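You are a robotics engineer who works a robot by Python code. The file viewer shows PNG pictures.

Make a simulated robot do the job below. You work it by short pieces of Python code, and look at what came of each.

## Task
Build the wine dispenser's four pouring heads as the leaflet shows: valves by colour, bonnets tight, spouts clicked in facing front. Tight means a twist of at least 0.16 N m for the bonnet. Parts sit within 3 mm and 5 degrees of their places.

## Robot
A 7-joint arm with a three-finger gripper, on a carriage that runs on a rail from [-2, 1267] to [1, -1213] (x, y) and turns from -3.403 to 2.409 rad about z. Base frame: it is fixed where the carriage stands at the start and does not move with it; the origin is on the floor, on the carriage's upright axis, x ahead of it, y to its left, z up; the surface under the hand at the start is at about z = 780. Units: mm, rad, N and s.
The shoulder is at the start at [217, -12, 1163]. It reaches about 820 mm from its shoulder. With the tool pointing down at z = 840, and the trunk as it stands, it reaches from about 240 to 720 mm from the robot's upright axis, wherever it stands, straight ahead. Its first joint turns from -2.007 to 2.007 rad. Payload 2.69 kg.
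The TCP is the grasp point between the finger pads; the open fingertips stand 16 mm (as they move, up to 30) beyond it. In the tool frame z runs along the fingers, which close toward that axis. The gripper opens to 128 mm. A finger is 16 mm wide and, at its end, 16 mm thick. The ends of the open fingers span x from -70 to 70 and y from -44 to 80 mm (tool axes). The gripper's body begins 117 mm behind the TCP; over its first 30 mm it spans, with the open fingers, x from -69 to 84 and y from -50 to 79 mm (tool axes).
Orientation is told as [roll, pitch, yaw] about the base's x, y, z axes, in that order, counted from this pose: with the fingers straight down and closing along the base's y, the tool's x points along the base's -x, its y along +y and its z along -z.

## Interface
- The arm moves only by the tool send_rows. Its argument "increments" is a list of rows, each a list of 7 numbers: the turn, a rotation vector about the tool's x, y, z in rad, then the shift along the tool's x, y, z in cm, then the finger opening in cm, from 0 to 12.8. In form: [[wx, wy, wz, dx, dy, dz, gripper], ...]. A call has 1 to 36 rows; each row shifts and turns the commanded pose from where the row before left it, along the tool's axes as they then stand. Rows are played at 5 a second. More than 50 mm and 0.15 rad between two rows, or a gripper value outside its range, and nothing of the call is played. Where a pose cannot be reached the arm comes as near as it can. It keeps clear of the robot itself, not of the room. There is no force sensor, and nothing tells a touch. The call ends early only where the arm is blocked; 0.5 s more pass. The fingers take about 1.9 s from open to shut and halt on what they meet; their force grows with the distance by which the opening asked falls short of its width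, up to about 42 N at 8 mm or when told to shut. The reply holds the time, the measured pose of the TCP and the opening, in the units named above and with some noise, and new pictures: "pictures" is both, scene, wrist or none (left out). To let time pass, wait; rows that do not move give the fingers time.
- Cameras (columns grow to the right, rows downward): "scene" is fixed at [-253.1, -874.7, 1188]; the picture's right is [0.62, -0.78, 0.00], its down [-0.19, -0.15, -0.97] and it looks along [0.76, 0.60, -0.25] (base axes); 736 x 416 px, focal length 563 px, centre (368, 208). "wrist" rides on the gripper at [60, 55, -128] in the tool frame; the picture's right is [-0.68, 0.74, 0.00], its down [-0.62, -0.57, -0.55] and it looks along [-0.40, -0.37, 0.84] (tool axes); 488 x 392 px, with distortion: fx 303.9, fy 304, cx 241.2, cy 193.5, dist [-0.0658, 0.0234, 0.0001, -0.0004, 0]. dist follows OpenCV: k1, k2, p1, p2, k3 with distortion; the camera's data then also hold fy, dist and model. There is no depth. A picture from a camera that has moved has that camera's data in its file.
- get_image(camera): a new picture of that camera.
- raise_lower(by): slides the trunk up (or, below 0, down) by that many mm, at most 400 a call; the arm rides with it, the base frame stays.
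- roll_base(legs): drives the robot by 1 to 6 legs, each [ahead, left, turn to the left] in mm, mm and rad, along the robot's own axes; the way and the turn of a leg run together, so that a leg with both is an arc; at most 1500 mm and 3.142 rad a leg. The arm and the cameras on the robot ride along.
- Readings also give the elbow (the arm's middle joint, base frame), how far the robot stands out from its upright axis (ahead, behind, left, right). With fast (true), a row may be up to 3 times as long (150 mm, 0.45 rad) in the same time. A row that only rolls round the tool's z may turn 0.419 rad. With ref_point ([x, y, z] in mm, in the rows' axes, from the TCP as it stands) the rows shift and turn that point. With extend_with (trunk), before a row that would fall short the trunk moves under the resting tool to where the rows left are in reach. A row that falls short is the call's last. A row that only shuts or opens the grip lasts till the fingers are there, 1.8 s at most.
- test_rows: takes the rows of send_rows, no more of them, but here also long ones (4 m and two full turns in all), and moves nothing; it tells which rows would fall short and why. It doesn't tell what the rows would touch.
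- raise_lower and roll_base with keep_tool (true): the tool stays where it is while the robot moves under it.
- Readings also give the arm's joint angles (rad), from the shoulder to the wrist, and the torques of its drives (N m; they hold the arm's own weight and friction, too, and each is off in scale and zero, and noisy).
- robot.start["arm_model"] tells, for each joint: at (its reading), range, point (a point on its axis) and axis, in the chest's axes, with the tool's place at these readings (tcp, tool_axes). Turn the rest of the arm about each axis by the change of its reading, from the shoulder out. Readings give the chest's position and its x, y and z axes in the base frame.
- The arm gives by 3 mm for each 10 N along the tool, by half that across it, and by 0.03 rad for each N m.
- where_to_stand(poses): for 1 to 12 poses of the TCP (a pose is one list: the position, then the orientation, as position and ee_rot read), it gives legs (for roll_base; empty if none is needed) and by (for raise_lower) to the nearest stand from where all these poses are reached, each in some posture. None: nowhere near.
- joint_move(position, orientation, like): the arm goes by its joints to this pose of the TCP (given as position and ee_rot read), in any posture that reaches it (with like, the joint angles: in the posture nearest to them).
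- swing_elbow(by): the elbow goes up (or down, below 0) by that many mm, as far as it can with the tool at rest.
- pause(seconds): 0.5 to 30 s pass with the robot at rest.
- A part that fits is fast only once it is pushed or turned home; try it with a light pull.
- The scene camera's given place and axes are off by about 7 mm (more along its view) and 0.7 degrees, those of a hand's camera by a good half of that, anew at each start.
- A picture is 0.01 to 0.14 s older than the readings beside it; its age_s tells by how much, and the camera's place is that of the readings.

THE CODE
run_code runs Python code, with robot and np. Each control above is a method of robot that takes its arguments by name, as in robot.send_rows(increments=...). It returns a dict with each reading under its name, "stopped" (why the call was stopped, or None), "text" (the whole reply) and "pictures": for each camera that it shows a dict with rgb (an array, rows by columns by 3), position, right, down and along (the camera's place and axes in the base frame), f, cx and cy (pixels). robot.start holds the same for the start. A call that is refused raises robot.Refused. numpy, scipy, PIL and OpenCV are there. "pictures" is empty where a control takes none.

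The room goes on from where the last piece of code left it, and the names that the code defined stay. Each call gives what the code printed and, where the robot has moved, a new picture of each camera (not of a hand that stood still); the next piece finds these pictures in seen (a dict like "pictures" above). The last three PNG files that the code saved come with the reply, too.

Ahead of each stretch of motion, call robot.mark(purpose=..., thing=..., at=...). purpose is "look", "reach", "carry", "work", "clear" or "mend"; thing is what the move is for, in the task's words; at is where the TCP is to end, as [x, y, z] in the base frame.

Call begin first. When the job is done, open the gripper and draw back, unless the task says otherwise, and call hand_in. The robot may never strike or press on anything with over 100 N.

Request:
begin()

```text
The code runs in /workdir/runs/start0.
t: 0.0
position: [591.0, 25.7, 1114.9]
ee_rot: [0.0, 0.0, 0.0]
gripper_width: 127.7
joint angles: [0.075, -0.176, 0.4, 1.487, -0.433, 1.491, -0.33]
joint torques: [-0.04, -0.35, -15.29, -5.01, 0.01, 0.0, 0.08]
elbow: [362.8, 2.4, 1433.8]
trunk travel left (down, up): [-800.0, 190.0]
robot x, y, heading: [-1.1, -1.3, -0.002]
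stands out: [671.0, 219.0, 1477.0, 1423.0]
chest position: [-0.4, -0.1, 1182.5]
chest axes: [[1.0, 0.0, 0.0], [0.0, 1.0, 0.0], [0.0, 0.0, 1.0]]
at 0 s; pictures: scene, wrist
```

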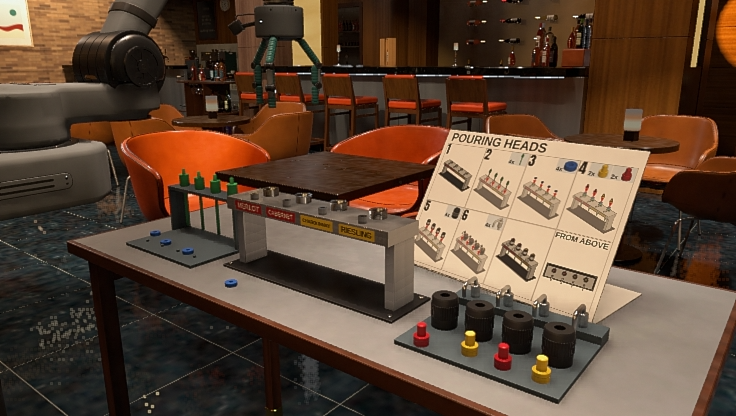

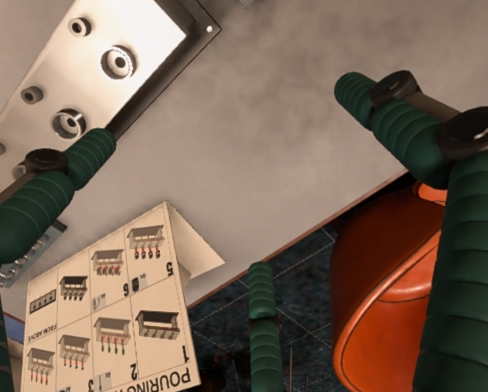

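```python
import numpy as np, cv2
from PIL import Image
print(robot.start.keys())
for k,v in robot.start.items():
    if k!='pictures': print(k, v)
for c,p in robot.start['pictures'].items():
    print(c,{k:(v if k!='rgb' else v.shape) for k,v in p.items()})
s=robot.start['pictures']['scene']['rgb']
def up(a,box,k,name):
    x0,y0,x1,y1=box
    im=Image.fromarray(a[y0:y1,x0:x1]).resize((int((x1-x0)*k),int((y1-y0)*k)),Image.LANCZOS)
    im.save(name)
up(s,(400,120,660,330),5,'leaf.png')
up(s,(110,160,440,330),4,'left.png')
up(s,(380,270,630,410),5,'right.png')
```

```text
dict_keys(['stopped', 'text', 't', 'position', 'ee_rot', 'gripper_width', 'joint angles', 'joint torques', 'elbow', 'trunk travel left (down, up)', 'robot x, y, heading', 'stands out', 'chest position', 'chest axes', 'pictures', 'arm_model'])
stopped None
text t: 0.0
position: [591.0, 25.7, 1114.9]
ee_rot: [0.0, 0.0, 0.0]
gripper_width: 127.7
joint angles: [0.075, -0.176, 0.4, 1.487, -0.433, 1.491, -0.33]
joint torques: [-0.04, -0.35, -15.29, -5.01, 0.01, 0.0, 0.08]
elbow: [362.8, 2.4, 1433.8]
trunk travel left (down, up): [-800.0, 190.0]
robot x, y, heading: [-1.1, -1.3, -0.002]
stands out: [671.0, 219.0, 1477.0, 1423.0]
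chest position: [-0.4, -0.1, 1182.5]
chest axes: [[1.0, 0.0, 0.0], [0.0, 1.0, 0.0], [0.0, 0.0, 1.0]]
t 0.0
position [591.0, 25.7, 1114.9]
ee_rot [0.0, 0.0, 0.0]
gripper_width 127.7
joint angles [0.075, -0.176, 0.4, 1.487, -0.433, 1.491, -0.33]
joint torques [-0.04, -0.35, -15.29, -5.01, 0.01, 0.0, 0.08]
elbow [362.8, 2.4, 1433.8]
trunk travel left (down, up) [-800.0, 190.0]
robot x, y, heading [-1.1, -1.3, -0.002]
stands out [671.0, 219.0, 1477.0, 1423.0]
chest position [-0.4, -0.1, 1182.5]
chest axes [[1.0, 0.0, 0.0], [0.0, 1.0, 0.0], [0.0, 0.0, 1.0]]
arm_model {'at': [0.07505, -0.17715, 0.39985, 1.4865, -0.43232, 1.49051, -0.33039], 'range': [[-1.95477, 1.95477], [-2.35619, 2.35619], [-0.31416, 2.70526], [0.03491, 2.56563], [-2.86234, 2.86234], [-2.86234, 2.86234], [-3.00197, 3.00197]], 'point': [[60.0, 0.0, -100.0], [216.6, -11.8, -20.0], [216.6, -11.8, 0.0], [360.0, 2.9, 250.9], [441.3, 11.2, 261.1], [591.2, 26.6, 211.9], [591.2, 26.6, 141.9]], 'axis': [[0.0, 0.0, -1.0], [0.0, 0.0, -1.0], [-0.1018, 0.9948, 0.0], [-0.1018, 0.9948, 0.0], [0.9457, 0.0968, -0.3104], [0.2809, 0.8191, -0.5002], [0.0, 0.0, -1.0]], 'slides': [False, False, False, False, False, False, False], 'tcp': [591.2, 26.6, -68.1], 'tool_axes': [[-1.0, 0.0, 0.0], [0.0, 1.0, 0.0], [0.0, 0.0, -1.0]]}
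scene {'position': array([-253.1, -874.7, 1188. ]), 'right': array([ 0.6201, -0.7845,  0.    ]), 'down': array([-0.1927, -0.1523, -0.9694]), 'along': array([ 0.7605,  0.6011, -0.2456]), 'f': 563.1, 'cx': 368.0, 'cy': 208.0, 'age_s': 0.097, 'rgb': (416, 736, 3)}
wrist {'position': array([ 532.1,   81.7, 1242.9]), 'right': array([ 0.6757,  0.7372, -0.0017]), 'down': array([ 0.6169, -0.5642,  0.5488]), 'along': array([ 0.4036, -0.3719, -0.8359]), 'f': 303.9, 'cx': 241.2, 'cy': 193.5, 'fy': 304.0, 'dist': array([-0.0658,  0.0234,  0.0001, -0.0004,  0.    ]), 'model': 'radial', 'age_s': 0.08, 'rgb': (392, 488, 3)}
at 0 s; pictures: leaf.png, left.png, right.png
```

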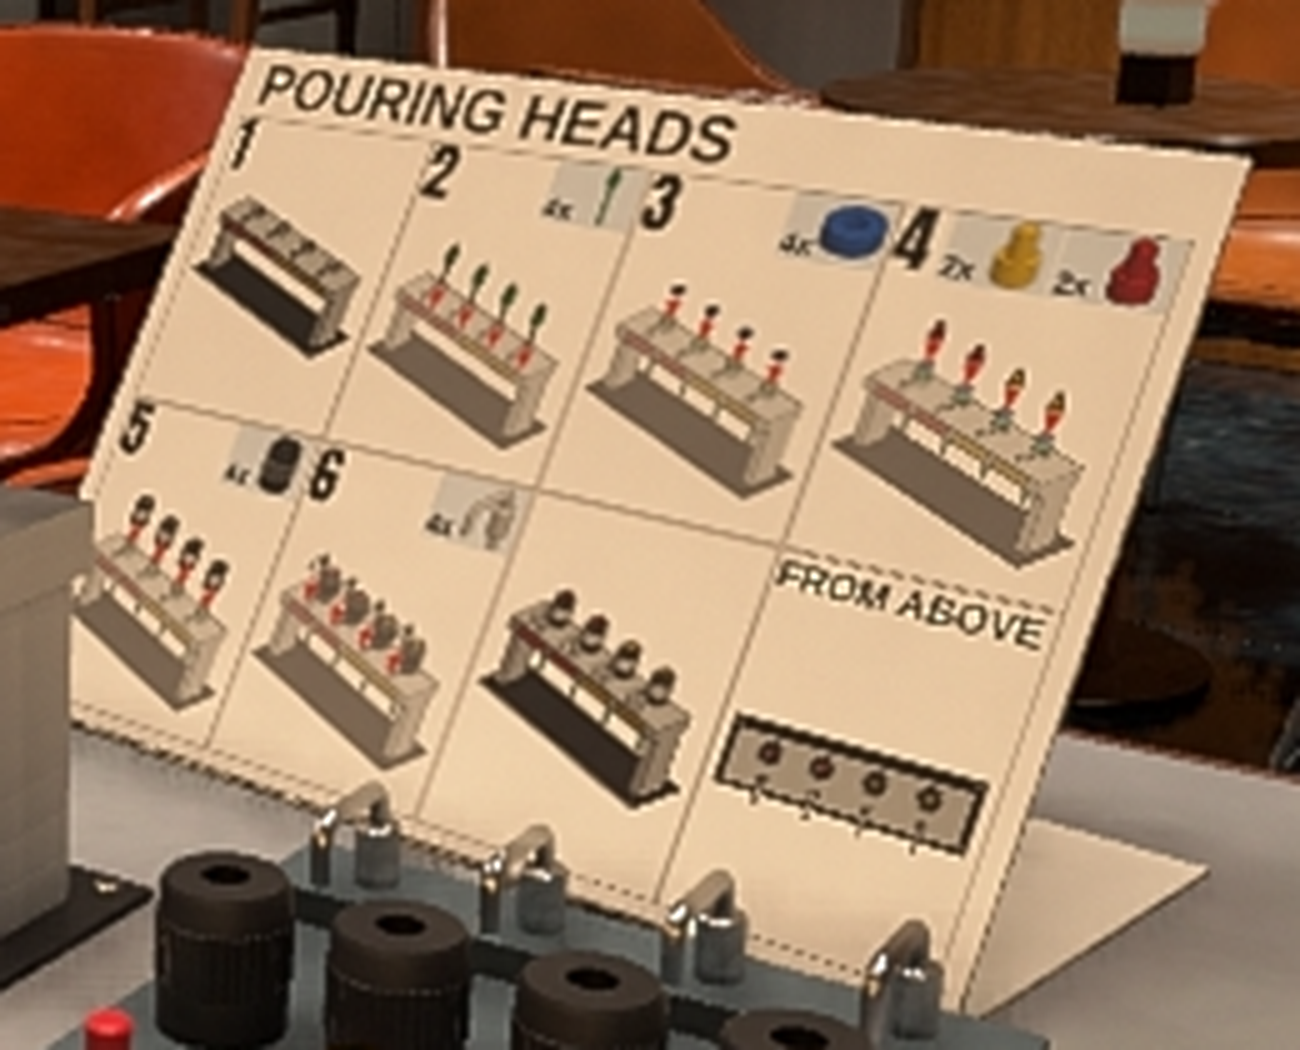

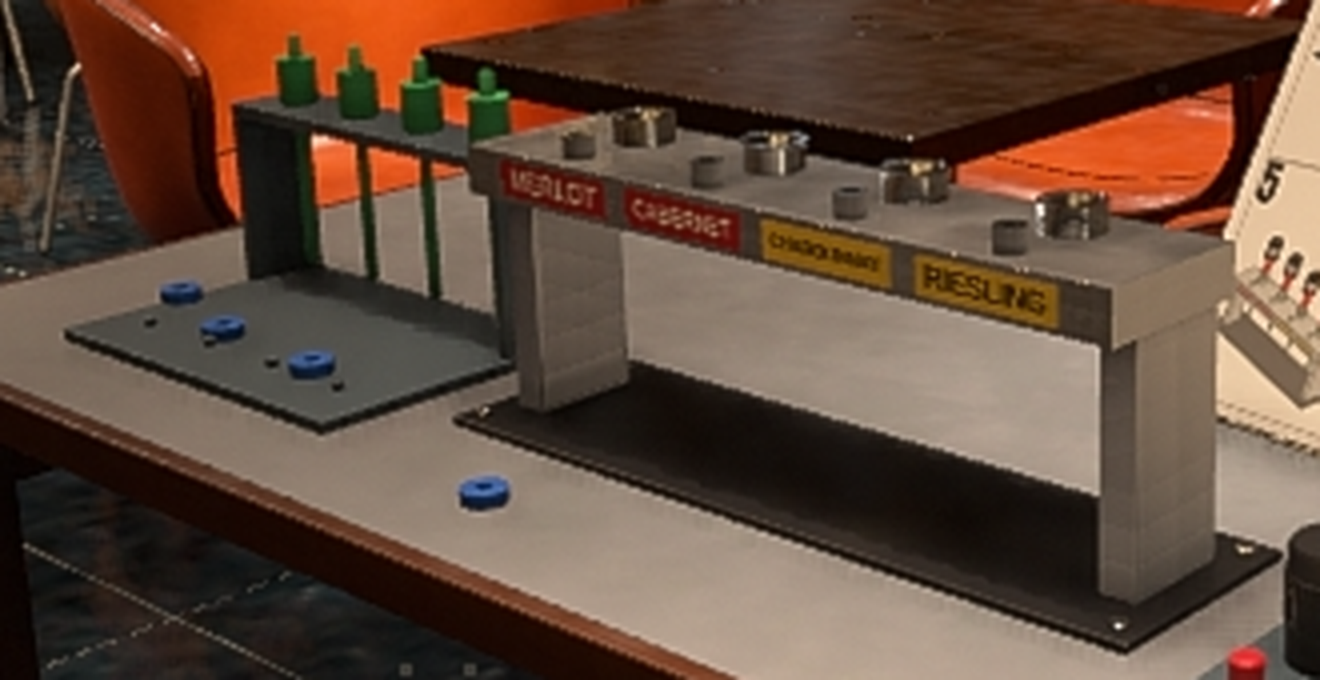

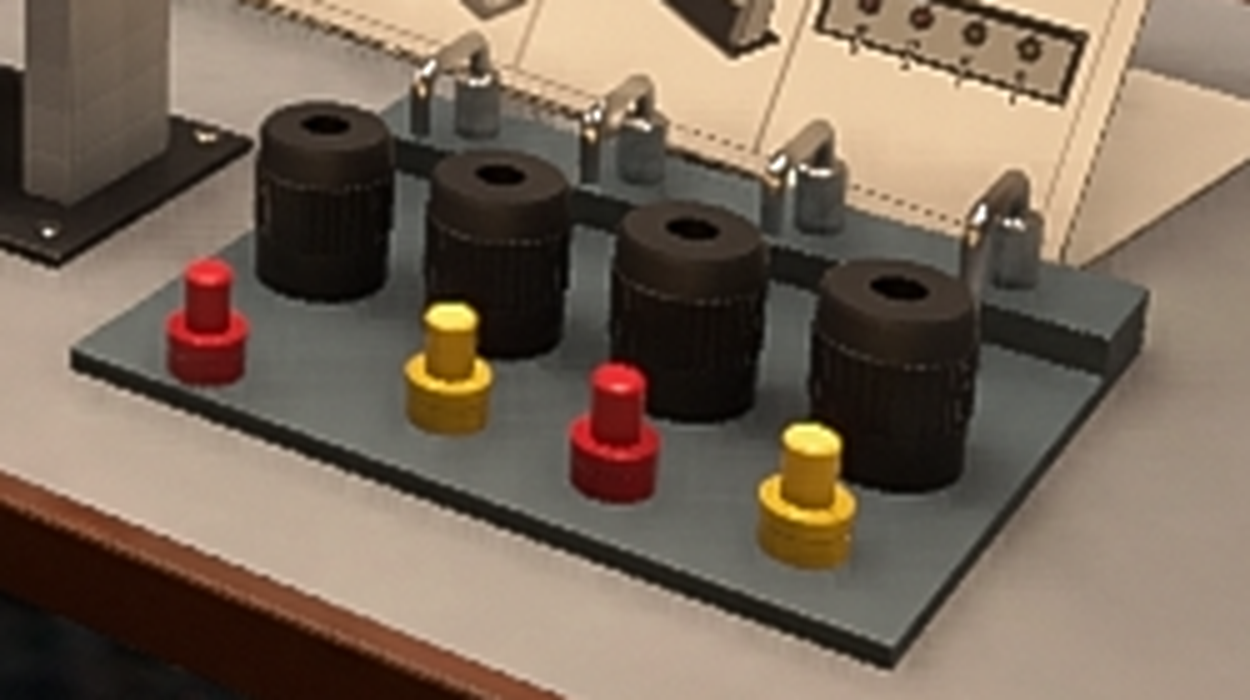

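```python
import time
def avg(cam,n=6):
    ps=[]
    for i in range(n):
        r=robot.get_image(camera=cam)
        ps.append(r['pictures'][cam])
    p=dict(ps[-1]); p['rgb']=np.mean([q['rgb'].astype(float) for q in ps],0).round().astype(np.uint8)
    for k in ['position','right','down','along']:
        p[k]=np.mean([q[k] for q in ps],0)
    return p,ps,r
S0,ps,r=avg('scene',8)
print(r.keys(), r['text'])
print(np.std([q['rgb'].astype(float) for q in ps],0).mean())
W0,ps,r=avg('wrist',8)
print(np.std([q['rgb'].astype(float) for q in ps],0).mean(), [q['position'] for q in ps], r['text'])
up(W0['rgb'],(0,0,488,392),3,'w.png')
Image.fromarray(np.rot90(W0['rgb'][190:392,0:230],2)).resize((230*6,202*6),Image.LANCZOS).save('w2.png')
up(S0['rgb'],(0,0,736,416),2,'s.png')
```

```text
dict_keys(['stopped', 'text', 'taken', 'pictures']) taken
0.6833749437140613
6.659473763248775 [array([ 532.1,   81.7, 1242.9]), array([ 532.1,   81.7, 1242.9]), array([ 532.1,   81.7, 1242.9]), array([ 532.1,   81.7, 1242.9]), array([ 532.1,   81.7, 1242.9]), array([ 532.1,   81.7, 1242.9]), array([ 532.1,   81.7, 1242.9]), array([ 532.1,   81.7, 1242.9])] taken
at 0 s; pictures: w.png, w2.png, s.png
```

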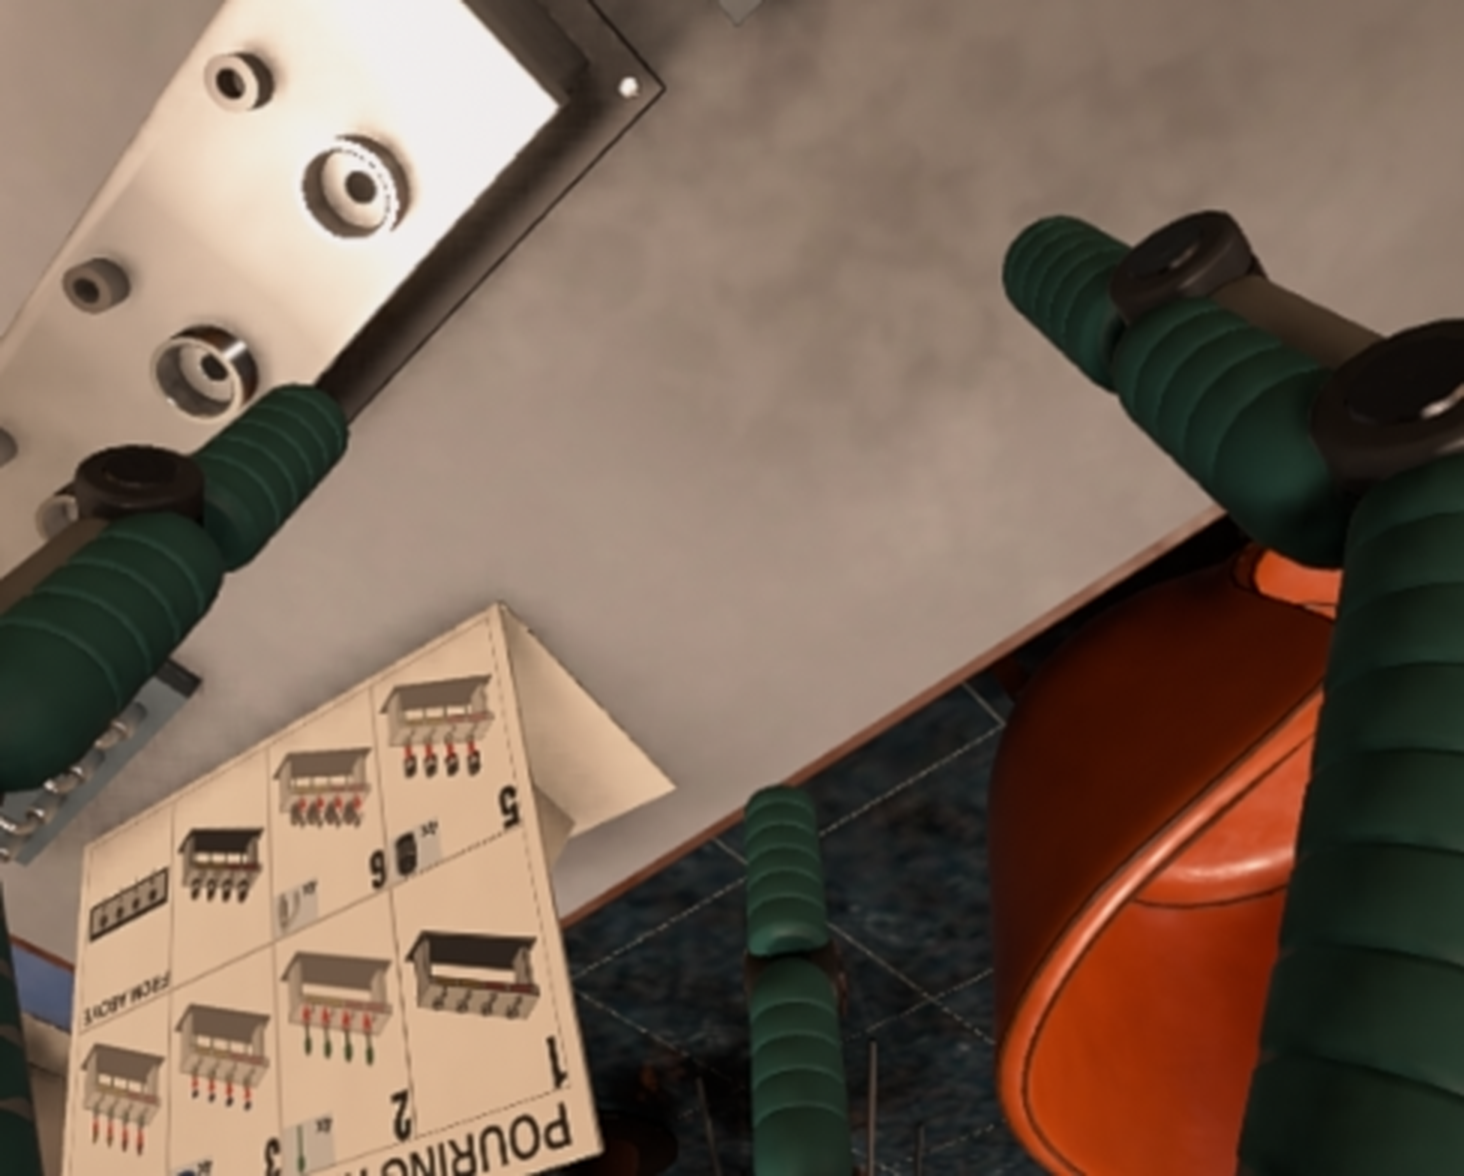

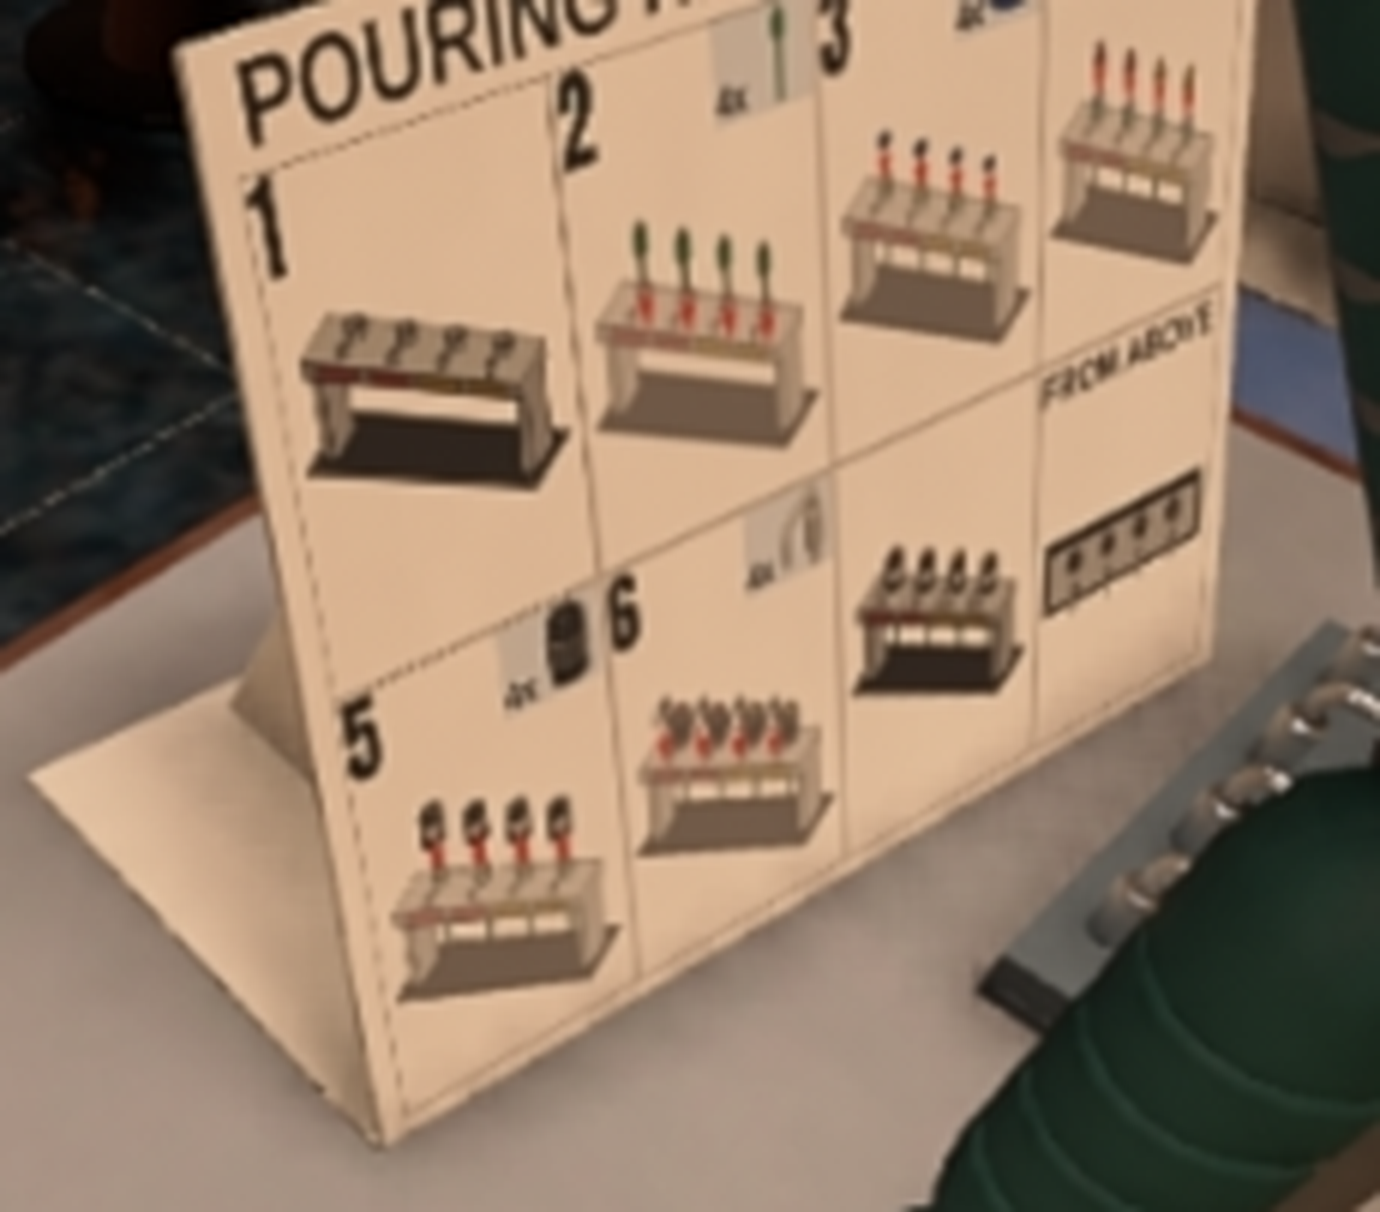

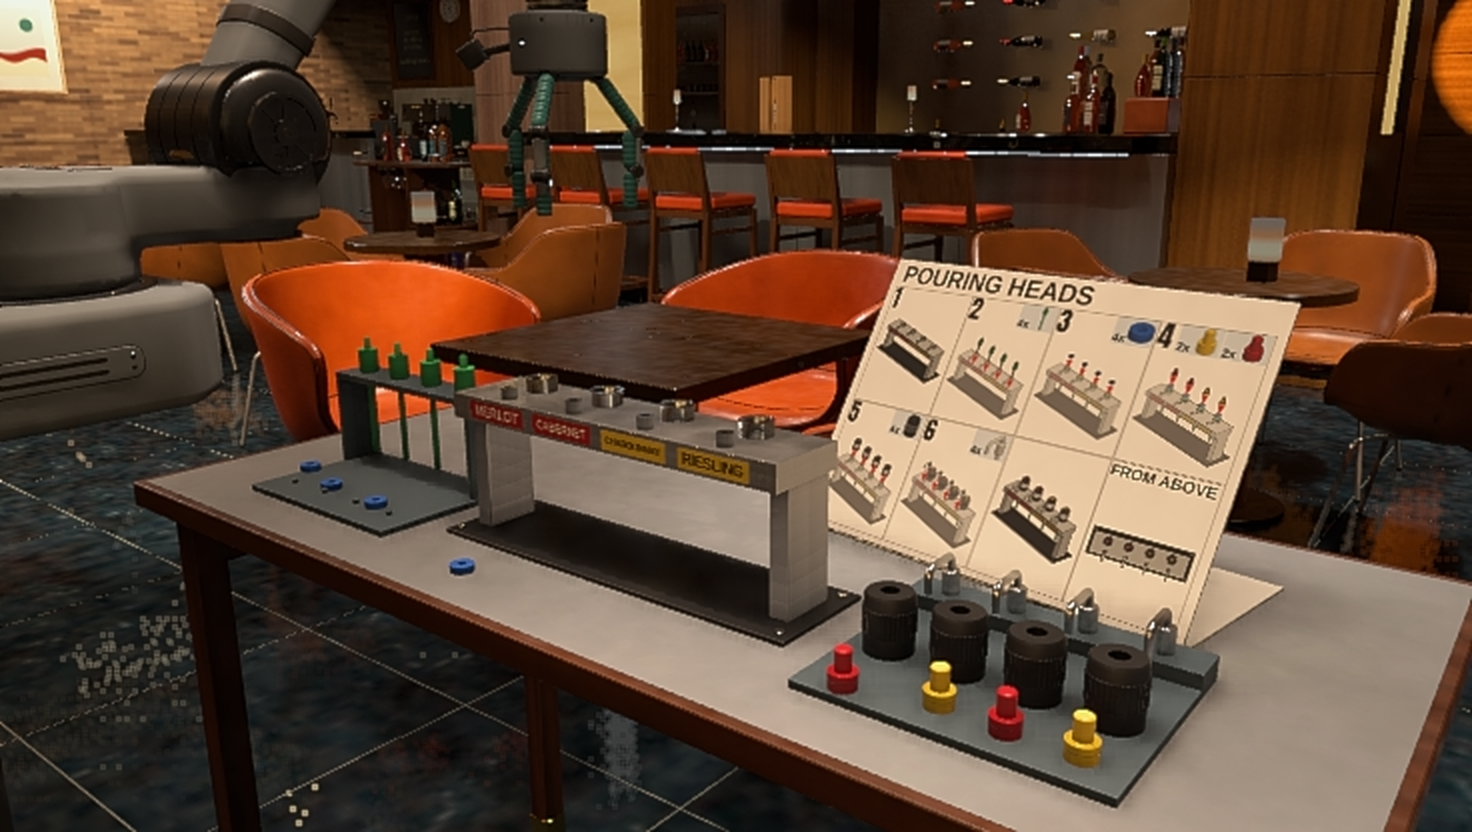

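```python
from scipy.spatial.transform import Rotation as Rot
from scipy.optimize import least_squares
np.set_printoptions(precision=2,suppress=True,linewidth=160)
def camR(p):
    R=np.array([p['right'],p['down'],p['along']],float).T
    u,_,vt=np.linalg.svd(R); return u@vt
def ray(p,uv):
    uv=np.array(uv,float)
    if 'dist' in p:
        K=np.array([[p['f'],0,p['cx']],[0,p['fy'],p['cy']],[0,0,1]])
        x=cv2.undistortPoints(uv.reshape(-1,1,2),K,np.array(p['dist'],float)).reshape(-1,2)
    else:
        x=(uv.reshape(-1,2)-[p['cx'],p['cy']])/p['f']
    d=np.c_[x,np.ones(len(x))]@camR(p).T
    d/=np.linalg.norm(d,axis=1)[:,None]
    return d[0] if uv.ndim==1 else d
def proj(p,X):
    X=np.array(X,float); one=X.ndim==1
    c=(X.reshape(-1,3)-p['position'])@camR(p)
    x=c[:,0]/c[:,2]; y=c[:,1]/c[:,2]
    if 'dist' in p:
        k1,k2,p1,p2,k3=p['dist']; r2=x*x+y*y; f=1+k1*r2+k2*r2*r2+k3*r2**3
        x,y=x*f+2*p1*x*y+p2*(r2+2*x*x), y*f+p1*(r2+2*y*y)+2*p2*x*y
    o=np.c_[x*p['f']+p['cx'],y*p.get('fy',p['f'])+p['cy']]
    return o[0] if one else o
def onz(p,uv,z):
    d=ray(p,uv); o=p['position']
    return o+d*((z-o[2])/d[...,2])[...,None]
def tri(obs):
    A=np.zeros((3,3));b=np.zeros(3)
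    for p,uv in obs:
        d=ray(p,uv);M=np.eye(3)-np.outer(d,d);A+=M;b+=M@p['position']
    X=np.linalg.solve(A,b)
    return X,[proj(p,X)-uv for p,uv in obs]
L=lambda x,y:(110+x/4-.5,160+y/4-.5)
Rr=lambda x,y:(380+x/5-.5,270+y/5-.5)
Wc=lambda x,y:(x/3-.5,y/3-.5)
print('seat1',tri([(S0,L(644,115)),(W0,Wc(351,190))]))
print('seat2',tri([(S0,L(775,139)),(W0,Wc(200,374))]))
print('sock1',tri([(S0,L(578,136)),(W0,Wc(230,82))]))
print('sock2',tri([(S0,L(707,160)),(W0,Wc(87,288))]))
print('leaflet tl',tri([(S0,(400+252/5,120+45/5)),(W0,(230-175/6,392-45/6))]))
for n,uv in dict(ring4=L(484,488),tabc=(68,241),basefl=L(455,420),basefr=L(1125,650),basebr=L(1283,555),rtrayfl=Rr(72,370),rtrayfr=Rr(893,667),ltrayfl=L(66,338),ltrayfr=L(322,433)).items():
    print(n,onz(S0,uv,780))
for n,uv in dict(r1=L(181,293),r2=L(223,328),r3=L(312,364),v1=Rr(206,368),v2=Rr(449,418),v3=Rr(614,483),v4=Rr(805,548),b1=Rr(322,275),b2=Rr(497,330),b3=Rr(688,392),b4=Rr(890,460)).items():
    print(n,onz(S0,uv,786))
```

```text
seat1 (array([491.35, -36.75, 949.14]), [array([-0.18,  0.03]), array([0.08, 0.41])])
seat2 (array([ 491.33, -126.15,  948.7 ]), [array([-1.06,  0.41]), array([0.33, 2.14])])
sock1 (array([447.82, -38.56, 946.43]), [array([ 0.18, -0.02]), array([-0.12, -0.44])])
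sock2 (array([ 448.15, -126.98,  947.22]), [array([-0.27,  0.07]), array([0.13, 0.54])])
leaflet tl (array([ 817.56, -254.54, 1051.7 ]), [array([-0.56,  1.2 ]), array([-0.19,  2.39])])
ring4 [387.1  -27.42 780.  ]
tabc [311.97 488.14 780.  ]
basefl [439.17  62.39 780.  ]
basefr [ 436.24 -377.39  780.  ]
basebr [ 559.05 -376.14  780.  ]
rtrayfl [ 379.64 -424.52  780.  ]
rtrayfr [ 380.98 -675.63  780.  ]
ltrayfl [385.84 356.99 780.  ]
ltrayfr [383.88 100.55 780.  ]
r1 [468.28 368.8  786.  ]
r2 [443.81 284.51 786.  ]
r3 [436.95 186.   786.  ]
v1 [ 396.16 -461.8   786.  ]
v2 [ 414.25 -533.29  786.  ]
v3 [ 410.17 -586.47  786.  ]
v4 [ 410.69 -640.64  786.  ]
b1 [ 471.51 -456.76  786.  ]
b2 [ 472.07 -518.49  786.  ]
b3 [ 471.5  -580.88  786.  ]
b4 [ 469.64 -641.65  786.  ]
at 0 s; pictures: none, as the robot has not moved
```

```python
def crop(p,box,k,name,grid=10,gain=1.0,pts=None,gamma=1.0,lines=None):
    a=p['rgb'] if isinstance(p,dict) else p
    x0,y0,x1,y1=[int(v) for v in box]
    x0=max(x0,0);y0=max(y0,0);x1=min(x1,a.shape[1]);y1=min(y1,a.shape[0])
    c=(np.clip((a[y0:y1,x0:x1]/255.)*gain,0,1)**gamma*255).astype(np.uint8)
    im=cv2.resize(c,None,fx=k,fy=k,interpolation=cv2.INTER_CUBIC)
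    im=np.ascontiguousarray(im)
    T=lambda u,v:((u-x0+.5)*k-.5,(v-y0+.5)*k-.5)
    if grid:
        for u in range((x0//grid+1)*grid,x1,grid):
            X=int(round(T(u,0)[0])); cv2.line(im,(X,0),(X,8),(0,255,255),1); cv2.putText(im,str(u),(X-12,20),0,.38,(0,255,255),1)
        for v in range((y0//grid+1)*grid,y1,grid):
            Y=int(round(T(0,v)[1])); cv2.line(im,(0,Y),(8,Y),(0,255,255),1); cv2.putText(im,str(v),(10,Y+4),0,.38,(0,255,255),1)
        for u in range((x0//grid+1)*grid,x1,grid):
            for v in range((y0//grid+1)*grid,y1,grid):
                X,Y=T(u,v); cv2.circle(im,(int(round(X)),int(round(Y))),1,(0,255,255),-1)
    if pts is not None:
        for u,v in np.array(pts).reshape(-1,2):
            X,Y=T(u,v); cv2.circle(im,(int(X*16),int(Y*16)),20,(255,0,255),-1,cv2.LINE_AA,4)
    if lines is not None:
        for l in lines:
            q=np.array([T(u,v) for u,v in l]); cv2.polylines(im,[(q*16).astype(np.int32)],False,(255,0,255),1,cv2.LINE_AA,4)
    if name: Image.fromarray(im).save(name)
    return im
crop(S0,(120,160,260,295),9,'a.png',gamma=.7)
crop(S0,(420,268,620,400),7,'b.png',gamma=.7)
crop(S0,(220,175,420,260),7,'c.png',gamma=.8);
```

```text
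at 0 s; pictures: a.png, b.png, c.png
```

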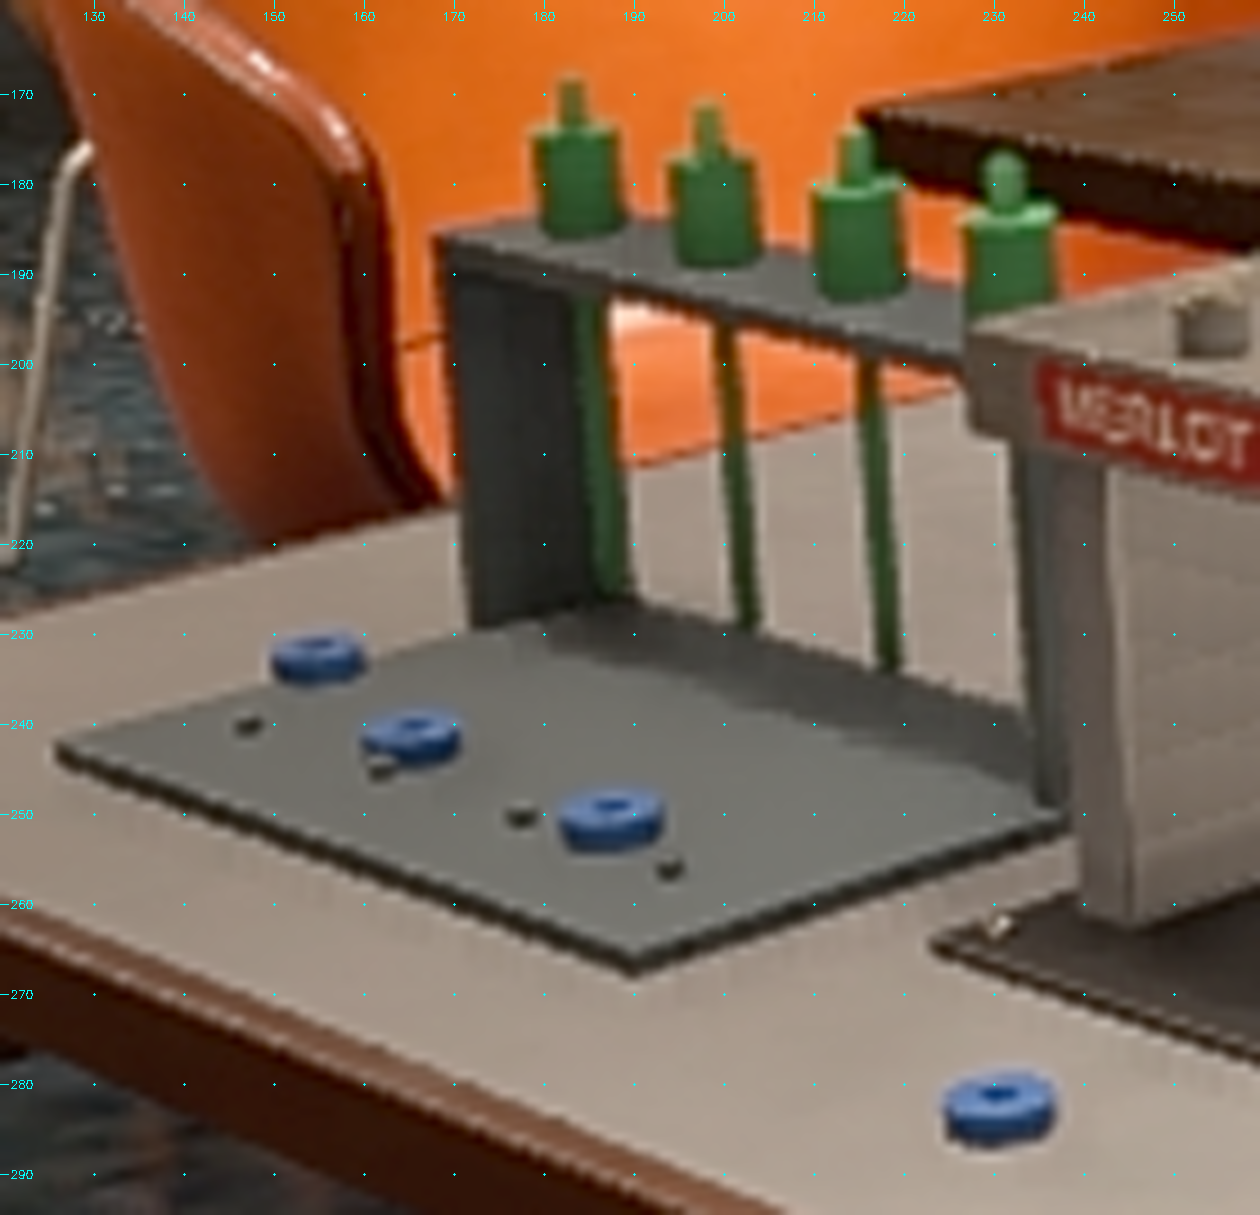

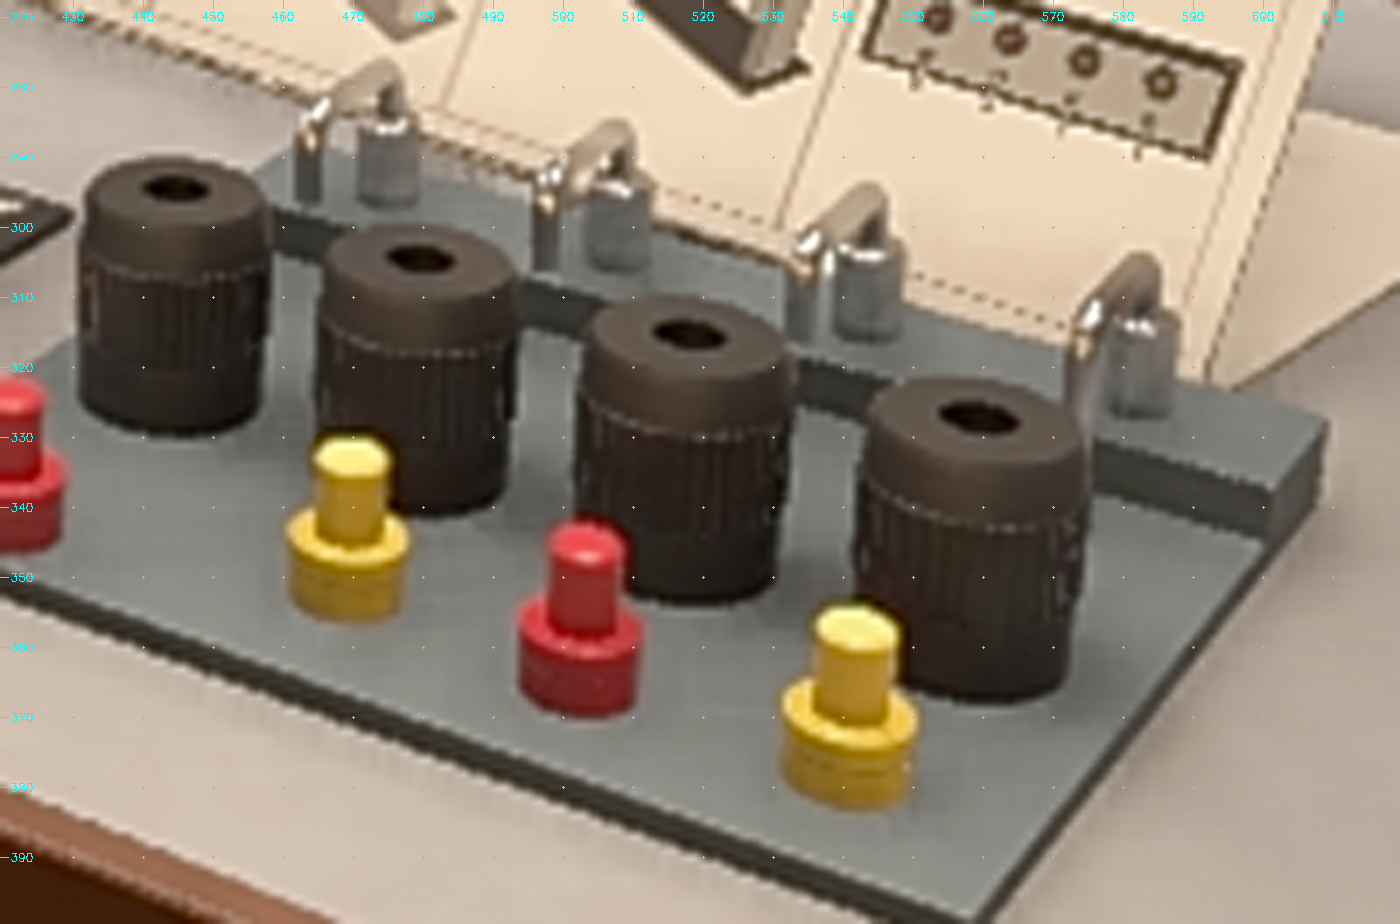

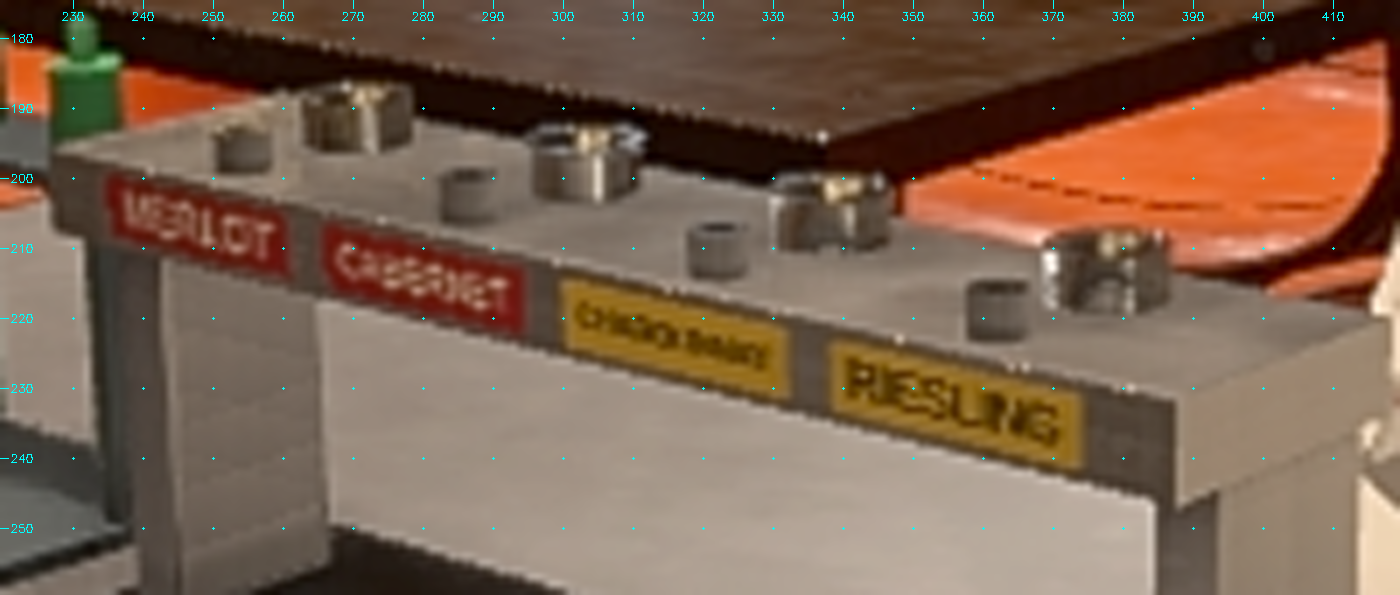

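```python
def onx(p,uv,x):
    d=ray(p,uv); o=p['position']
    return o+d*((x-o[0])/d[...,0])[...,None]
print(onz(S0,(172,229.5),785),onz(S0,(190,226),785),onz(S0,(235,249),785),onz(S0,(126,242),785),onz(S0,(190,266),785))
for uv in [(147,240.3),(162,245),(177.5,250.3),(194,256)]: print('peg',onz(S0,uv,787))
for x in (530,540):
  for uv in [(183,168.5),(198,171.3),(214.5,173.7),(231.5,176.3),(183.5,174),(198.5,177),(215,180),(231.8,183),(184,184.7),(199.3,188),(215.3,191.5),(202.5,229.5),(218.3,234)]: print(x,uv,onx(S0,uv,x))
for uv in [(270.6,188.3),(303.6,194.2),(338.3,201.3),(377.6,209.3)]: print(onx(S0,uv,491.3))
for uv in [(270.6,194.5),(303.6,201.2),(338.3,208.3),(377.6,217.3)]: print(onx(S0,uv,491.3))
```

```text
[513.06 363.56 785.  ] [560.38 355.37 785.  ] [511.64 113.49 785.  ] [386.06 356.39 785.  ] [382.26  97.56 785.  ]
peg [420.63 323.84 787.  ]
peg [422.34 263.74 787.  ]
peg [422.2  202.12 787.  ]
peg [421.82 139.96 787.  ]
530 (183, 168.5) [530.   319.33 944.12]
530 (198, 171.3) [530.   258.67 944.15]
530 (214.5, 173.7) [530.   195.39 945.8 ]
530 (231.5, 176.3) [530.   133.91 947.11]
530 (183.5, 174) [530.   319.12 930.51]
530 (198.5, 177) [530.   258.39 930.42]
530 (215, 180) [530.   195.12 931.04]
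530 (231.8, 183) [530.   134.28 931.76]
530 (184, 184.7) [530.   320.72 903.6 ]
530 (199.3, 188) [530.   258.5  903.64]
530 (215.3, 191.5) [530.   196.95 903.56]
530 (202.5, 229.5) [530.   258.18 800.32]
530 (218.3, 234) [530.   196.55 800.46]
540 (183, 168.5) [540.   334.58 941.  ]
540 (198, 171.3) [540.   273.14 941.04]
540 (214.5, 173.7) [540.   209.05 942.71]
540 (231.5, 176.3) [540.   146.79 944.03]
540 (183.5, 174) [540.   334.37 927.22]
540 (198.5, 177) [540.   272.86 927.13]
540 (215, 180) [540.   208.78 927.75]
540 (231.8, 183) [540.   147.17 928.48]
540 (184, 184.7) [540.   335.98 899.97]
540 (199.3, 188) [540.   272.97 900.01]
540 (215.3, 191.5) [540.   210.63 899.93]
540 (202.5, 229.5) [540.   272.65 795.37]
540 (218.3, 234) [540.   210.23 795.52]
[491.3  -37.63 949.23]
[ 491.3  -130.01  950.14]
[ 491.3  -217.76  949.34]
[ 491.3  -307.3   948.59]
[491.3  -36.82 936.38]
[ 491.3  -129.47  936.35]
[ 491.3  -217.54  936.22]
[ 491.3  -307.38  934.38]
at 0 s; pictures: none, as the robot has not moved
```

```python
import pickle, os
R0=np.diag([-1.,1,-1])
def RT(yaw=0,roll=0,pitch=0): return Rot.from_euler('xyz',[roll,pitch,yaw]).as_matrix()@R0
def Rof(r): return Rot.from_euler('xyz',r['ee_rot']).as_matrix()@R0
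CMD=dict(p=np.array([591.5,26.5,1114.8]),R=RT(0),g=128.)
LOG=[]; LAST=robot.start
def plan(wps,v=200.,acc=450.,wmax=0.68,start=None):
    """wps: dicts p,R,g(opening from the start of that leg),v,r(blend radius). returns poses per row"""
    st=start or CMD
    P=[st['p'].copy()];Rs=[st['R']];G=[st['g']];V=[v];B=[0]
    for w in wps:
        P.append(np.array(w.get('p',P[-1]),float));Rs.append(w.get('R',Rs[-1]));G.append(w.get('g',G[-1]));V.append(w.get('v',v));B.append(w.get('r',25))
    n=len(P)-1
    rv=[Rot.from_matrix(Rs[i].T@Rs[i+1]).as_rotvec() for i in range(n)]
    ln=[max(np.linalg.norm(P[i+1]-P[i]),1e-6) for i in range(n)]
    b=[0]+[min(B[i],ln[i-1]*(.5 if i>1 else .8),ln[i]*(.5 if i<n-1 else .8)) for i in range(1,n)]+[0]
    pts=[];us=[]
    for i in range(n):
        t0=b[i]/ln[i];t1=1-b[i+1]/ln[i]
        for t in np.linspace(t0,t1,60,endpoint=(i==n-1)):
            pts.append(P[i]+(P[i+1]-P[i])*t);us.append(i+t)
        if i<n-1 and b[i+1]>0:
            a=P[i]+(P[i+1]-P[i])*t1;c=P[i+1];t2=b[i+1]/ln[i+1];e=c+(P[i+2]-c)*t2
            for t in np.linspace(0,1,40,endpoint=False):
                pts.append((1-t)**2*a+2*t*(1-t)*c+t*t*e);us.append((1-t)**2*(i+t1)+2*t*(1-t)*(i+1)+t*t*(i+1+t2))
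    pts=np.array(pts);us=np.array(us)
    seg=np.minimum(us.astype(int),n-1)
    dang=np.array([np.linalg.norm(rv[s]) for s in seg[:-1]])*np.diff(us)
    dp=np.linalg.norm(np.diff(pts,axis=0),axis=1)
    vs=np.array([V[s+1] for s in seg],float)
    ds=np.maximum(np.maximum(dp,dang/wmax*vs[:-1]),1e-9)
    vv=vs.copy();vv[0]=min(15,vv[0]);vv[-1]=min(10,vv[-1])
    for i in range(1,len(vv)): vv[i]=min(vv[i],np.sqrt(vv[i-1]**2+2*acc*ds[i-1]))
    for i in range(len(vv)-2,-1,-1): vv[i]=min(vv[i],np.sqrt(vv[i+1]**2+2*acc*ds[i]))
    T=np.r_[0,np.cumsum(ds/((vv[1:]+vv[:-1])/2))]
    N=max(1,int(np.ceil(T[-1]/.2-1e-6)))
    out=[]
    for t in np.linspace(0,T[-1],N+1)[1:]:
        u=np.interp(t,T,us);s=min(int(u-1e-9),n-1)
        p=np.array([np.interp(t,T,pts[:,k]) for k in range(3)])
        out.append((p,Rs[s]@Rot.from_rotvec(rv[s]*(u-s)).as_matrix(),G[s+1]))
    return out
def torows(poses,start=None):
    st=start or CMD;p,R=st['p'],st['R'];rows=[]
    for q,Q,g in poses:
        rows.append([*Rot.from_matrix(R.T@Q).as_rotvec(),*(R.T@(q-p)/10),g/10]);p,R=q,Q
    return [[float(x) for x in r] for r in rows]
def show(r):
    e=np.array(r['position'])-CMD['p']; er=Rot.from_matrix(Rof(r)@CMD['R'].T).as_rotvec()
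    print('t',r['t'],'pos',r['position'],'err',e,'roterr(mrad)',(er*1000).round(),'w',r['gripper_width'],'stop',r['stopped'],'\n   q',r['joint angles'],'tau',r['joint torques'],'chestz',r['chest position'][2])
def play(poses,quiet=False,**kw):
    global LAST
    for i in range(0,len(poses),36):
        ch=poses[i:i+36]
        r=robot.send_rows(increments=torows(ch),**kw)
        CMD.update(p=ch[-1][0].copy(),R=ch[-1][1],g=ch[-1][2]);LAST=r
        LOG.append((dict(CMD),{k:v for k,v in r.items() if k!='pictures'}))
        if not quiet: show(r)
        if r['stopped']:
            print(r['text']); raise RuntimeError('stopped')
    return r
def go(*wps,quiet=False,**kw): return play(plan(list(wps),**kw),quiet=quiet)
def grip(g,quiet=False): return play([(CMD['p'],CMD['R'],g)],quiet=quiet)
PICS={'start':dict(w=W0,s=S0,cmd=dict(CMD),r={k:v for k,v in robot.start.items() if k!='pictures'})}
def snap(name,n=4,scene=True):
    w,_,_=avg('wrist',n); s=avg('scene',2)[0] if scene else None
    PICS[name]=dict(w=w,s=s,cmd=dict(CMD),r={k:v for k,v in LAST.items() if k!='pictures'})
    return w,s
ps=plan([dict(p=[533,139,1015],g=52)])
print(len(ps)); print(robot.test_rows(increments=torows(ps))['text'])
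robot.mark(purpose='reach',thing='first green tube',at=[533,139,948])
play(ps)
w,s=snap('t4_hover')
print({k:v for k,v in w.items() if k!='rgb'})
crop(w,(0,0,488,392),3,'a.png',grid=20);
```

```text
6
every row is in reach
t 1.7 pos [532.0, 138.7, 1015.9] err [-1.  -0.3  0.9] roterr(mrad) [-2.  0.  0.] w 51.9 stop None 
   q [-0.108, -0.265, 0.412, 1.927, -0.25, 0.939, 0.126] tau [0.09, -0.6, -14.5, -4.09, 0.16, 0.0, 0.05] chestz 1182.5
{'position': array([ 473.3,  194.4, 1143.4]), 'right': array([ 0.68,  0.74, -0.  ]), 'down': array([ 0.62, -0.57,  0.55]), 'along': array([ 0.4 , -0.37, -0.84]), 'f': 303.9, 'cx': 241.2, 'cy': 193.5, 'fy': 304.0, 'dist': array([-0.07,  0.02,  0.  , -0.  ,  0.  ]), 'model': 'radial', 'age_s': 0.083}
at 2 s; pictures: scene, wrist, a.png
```

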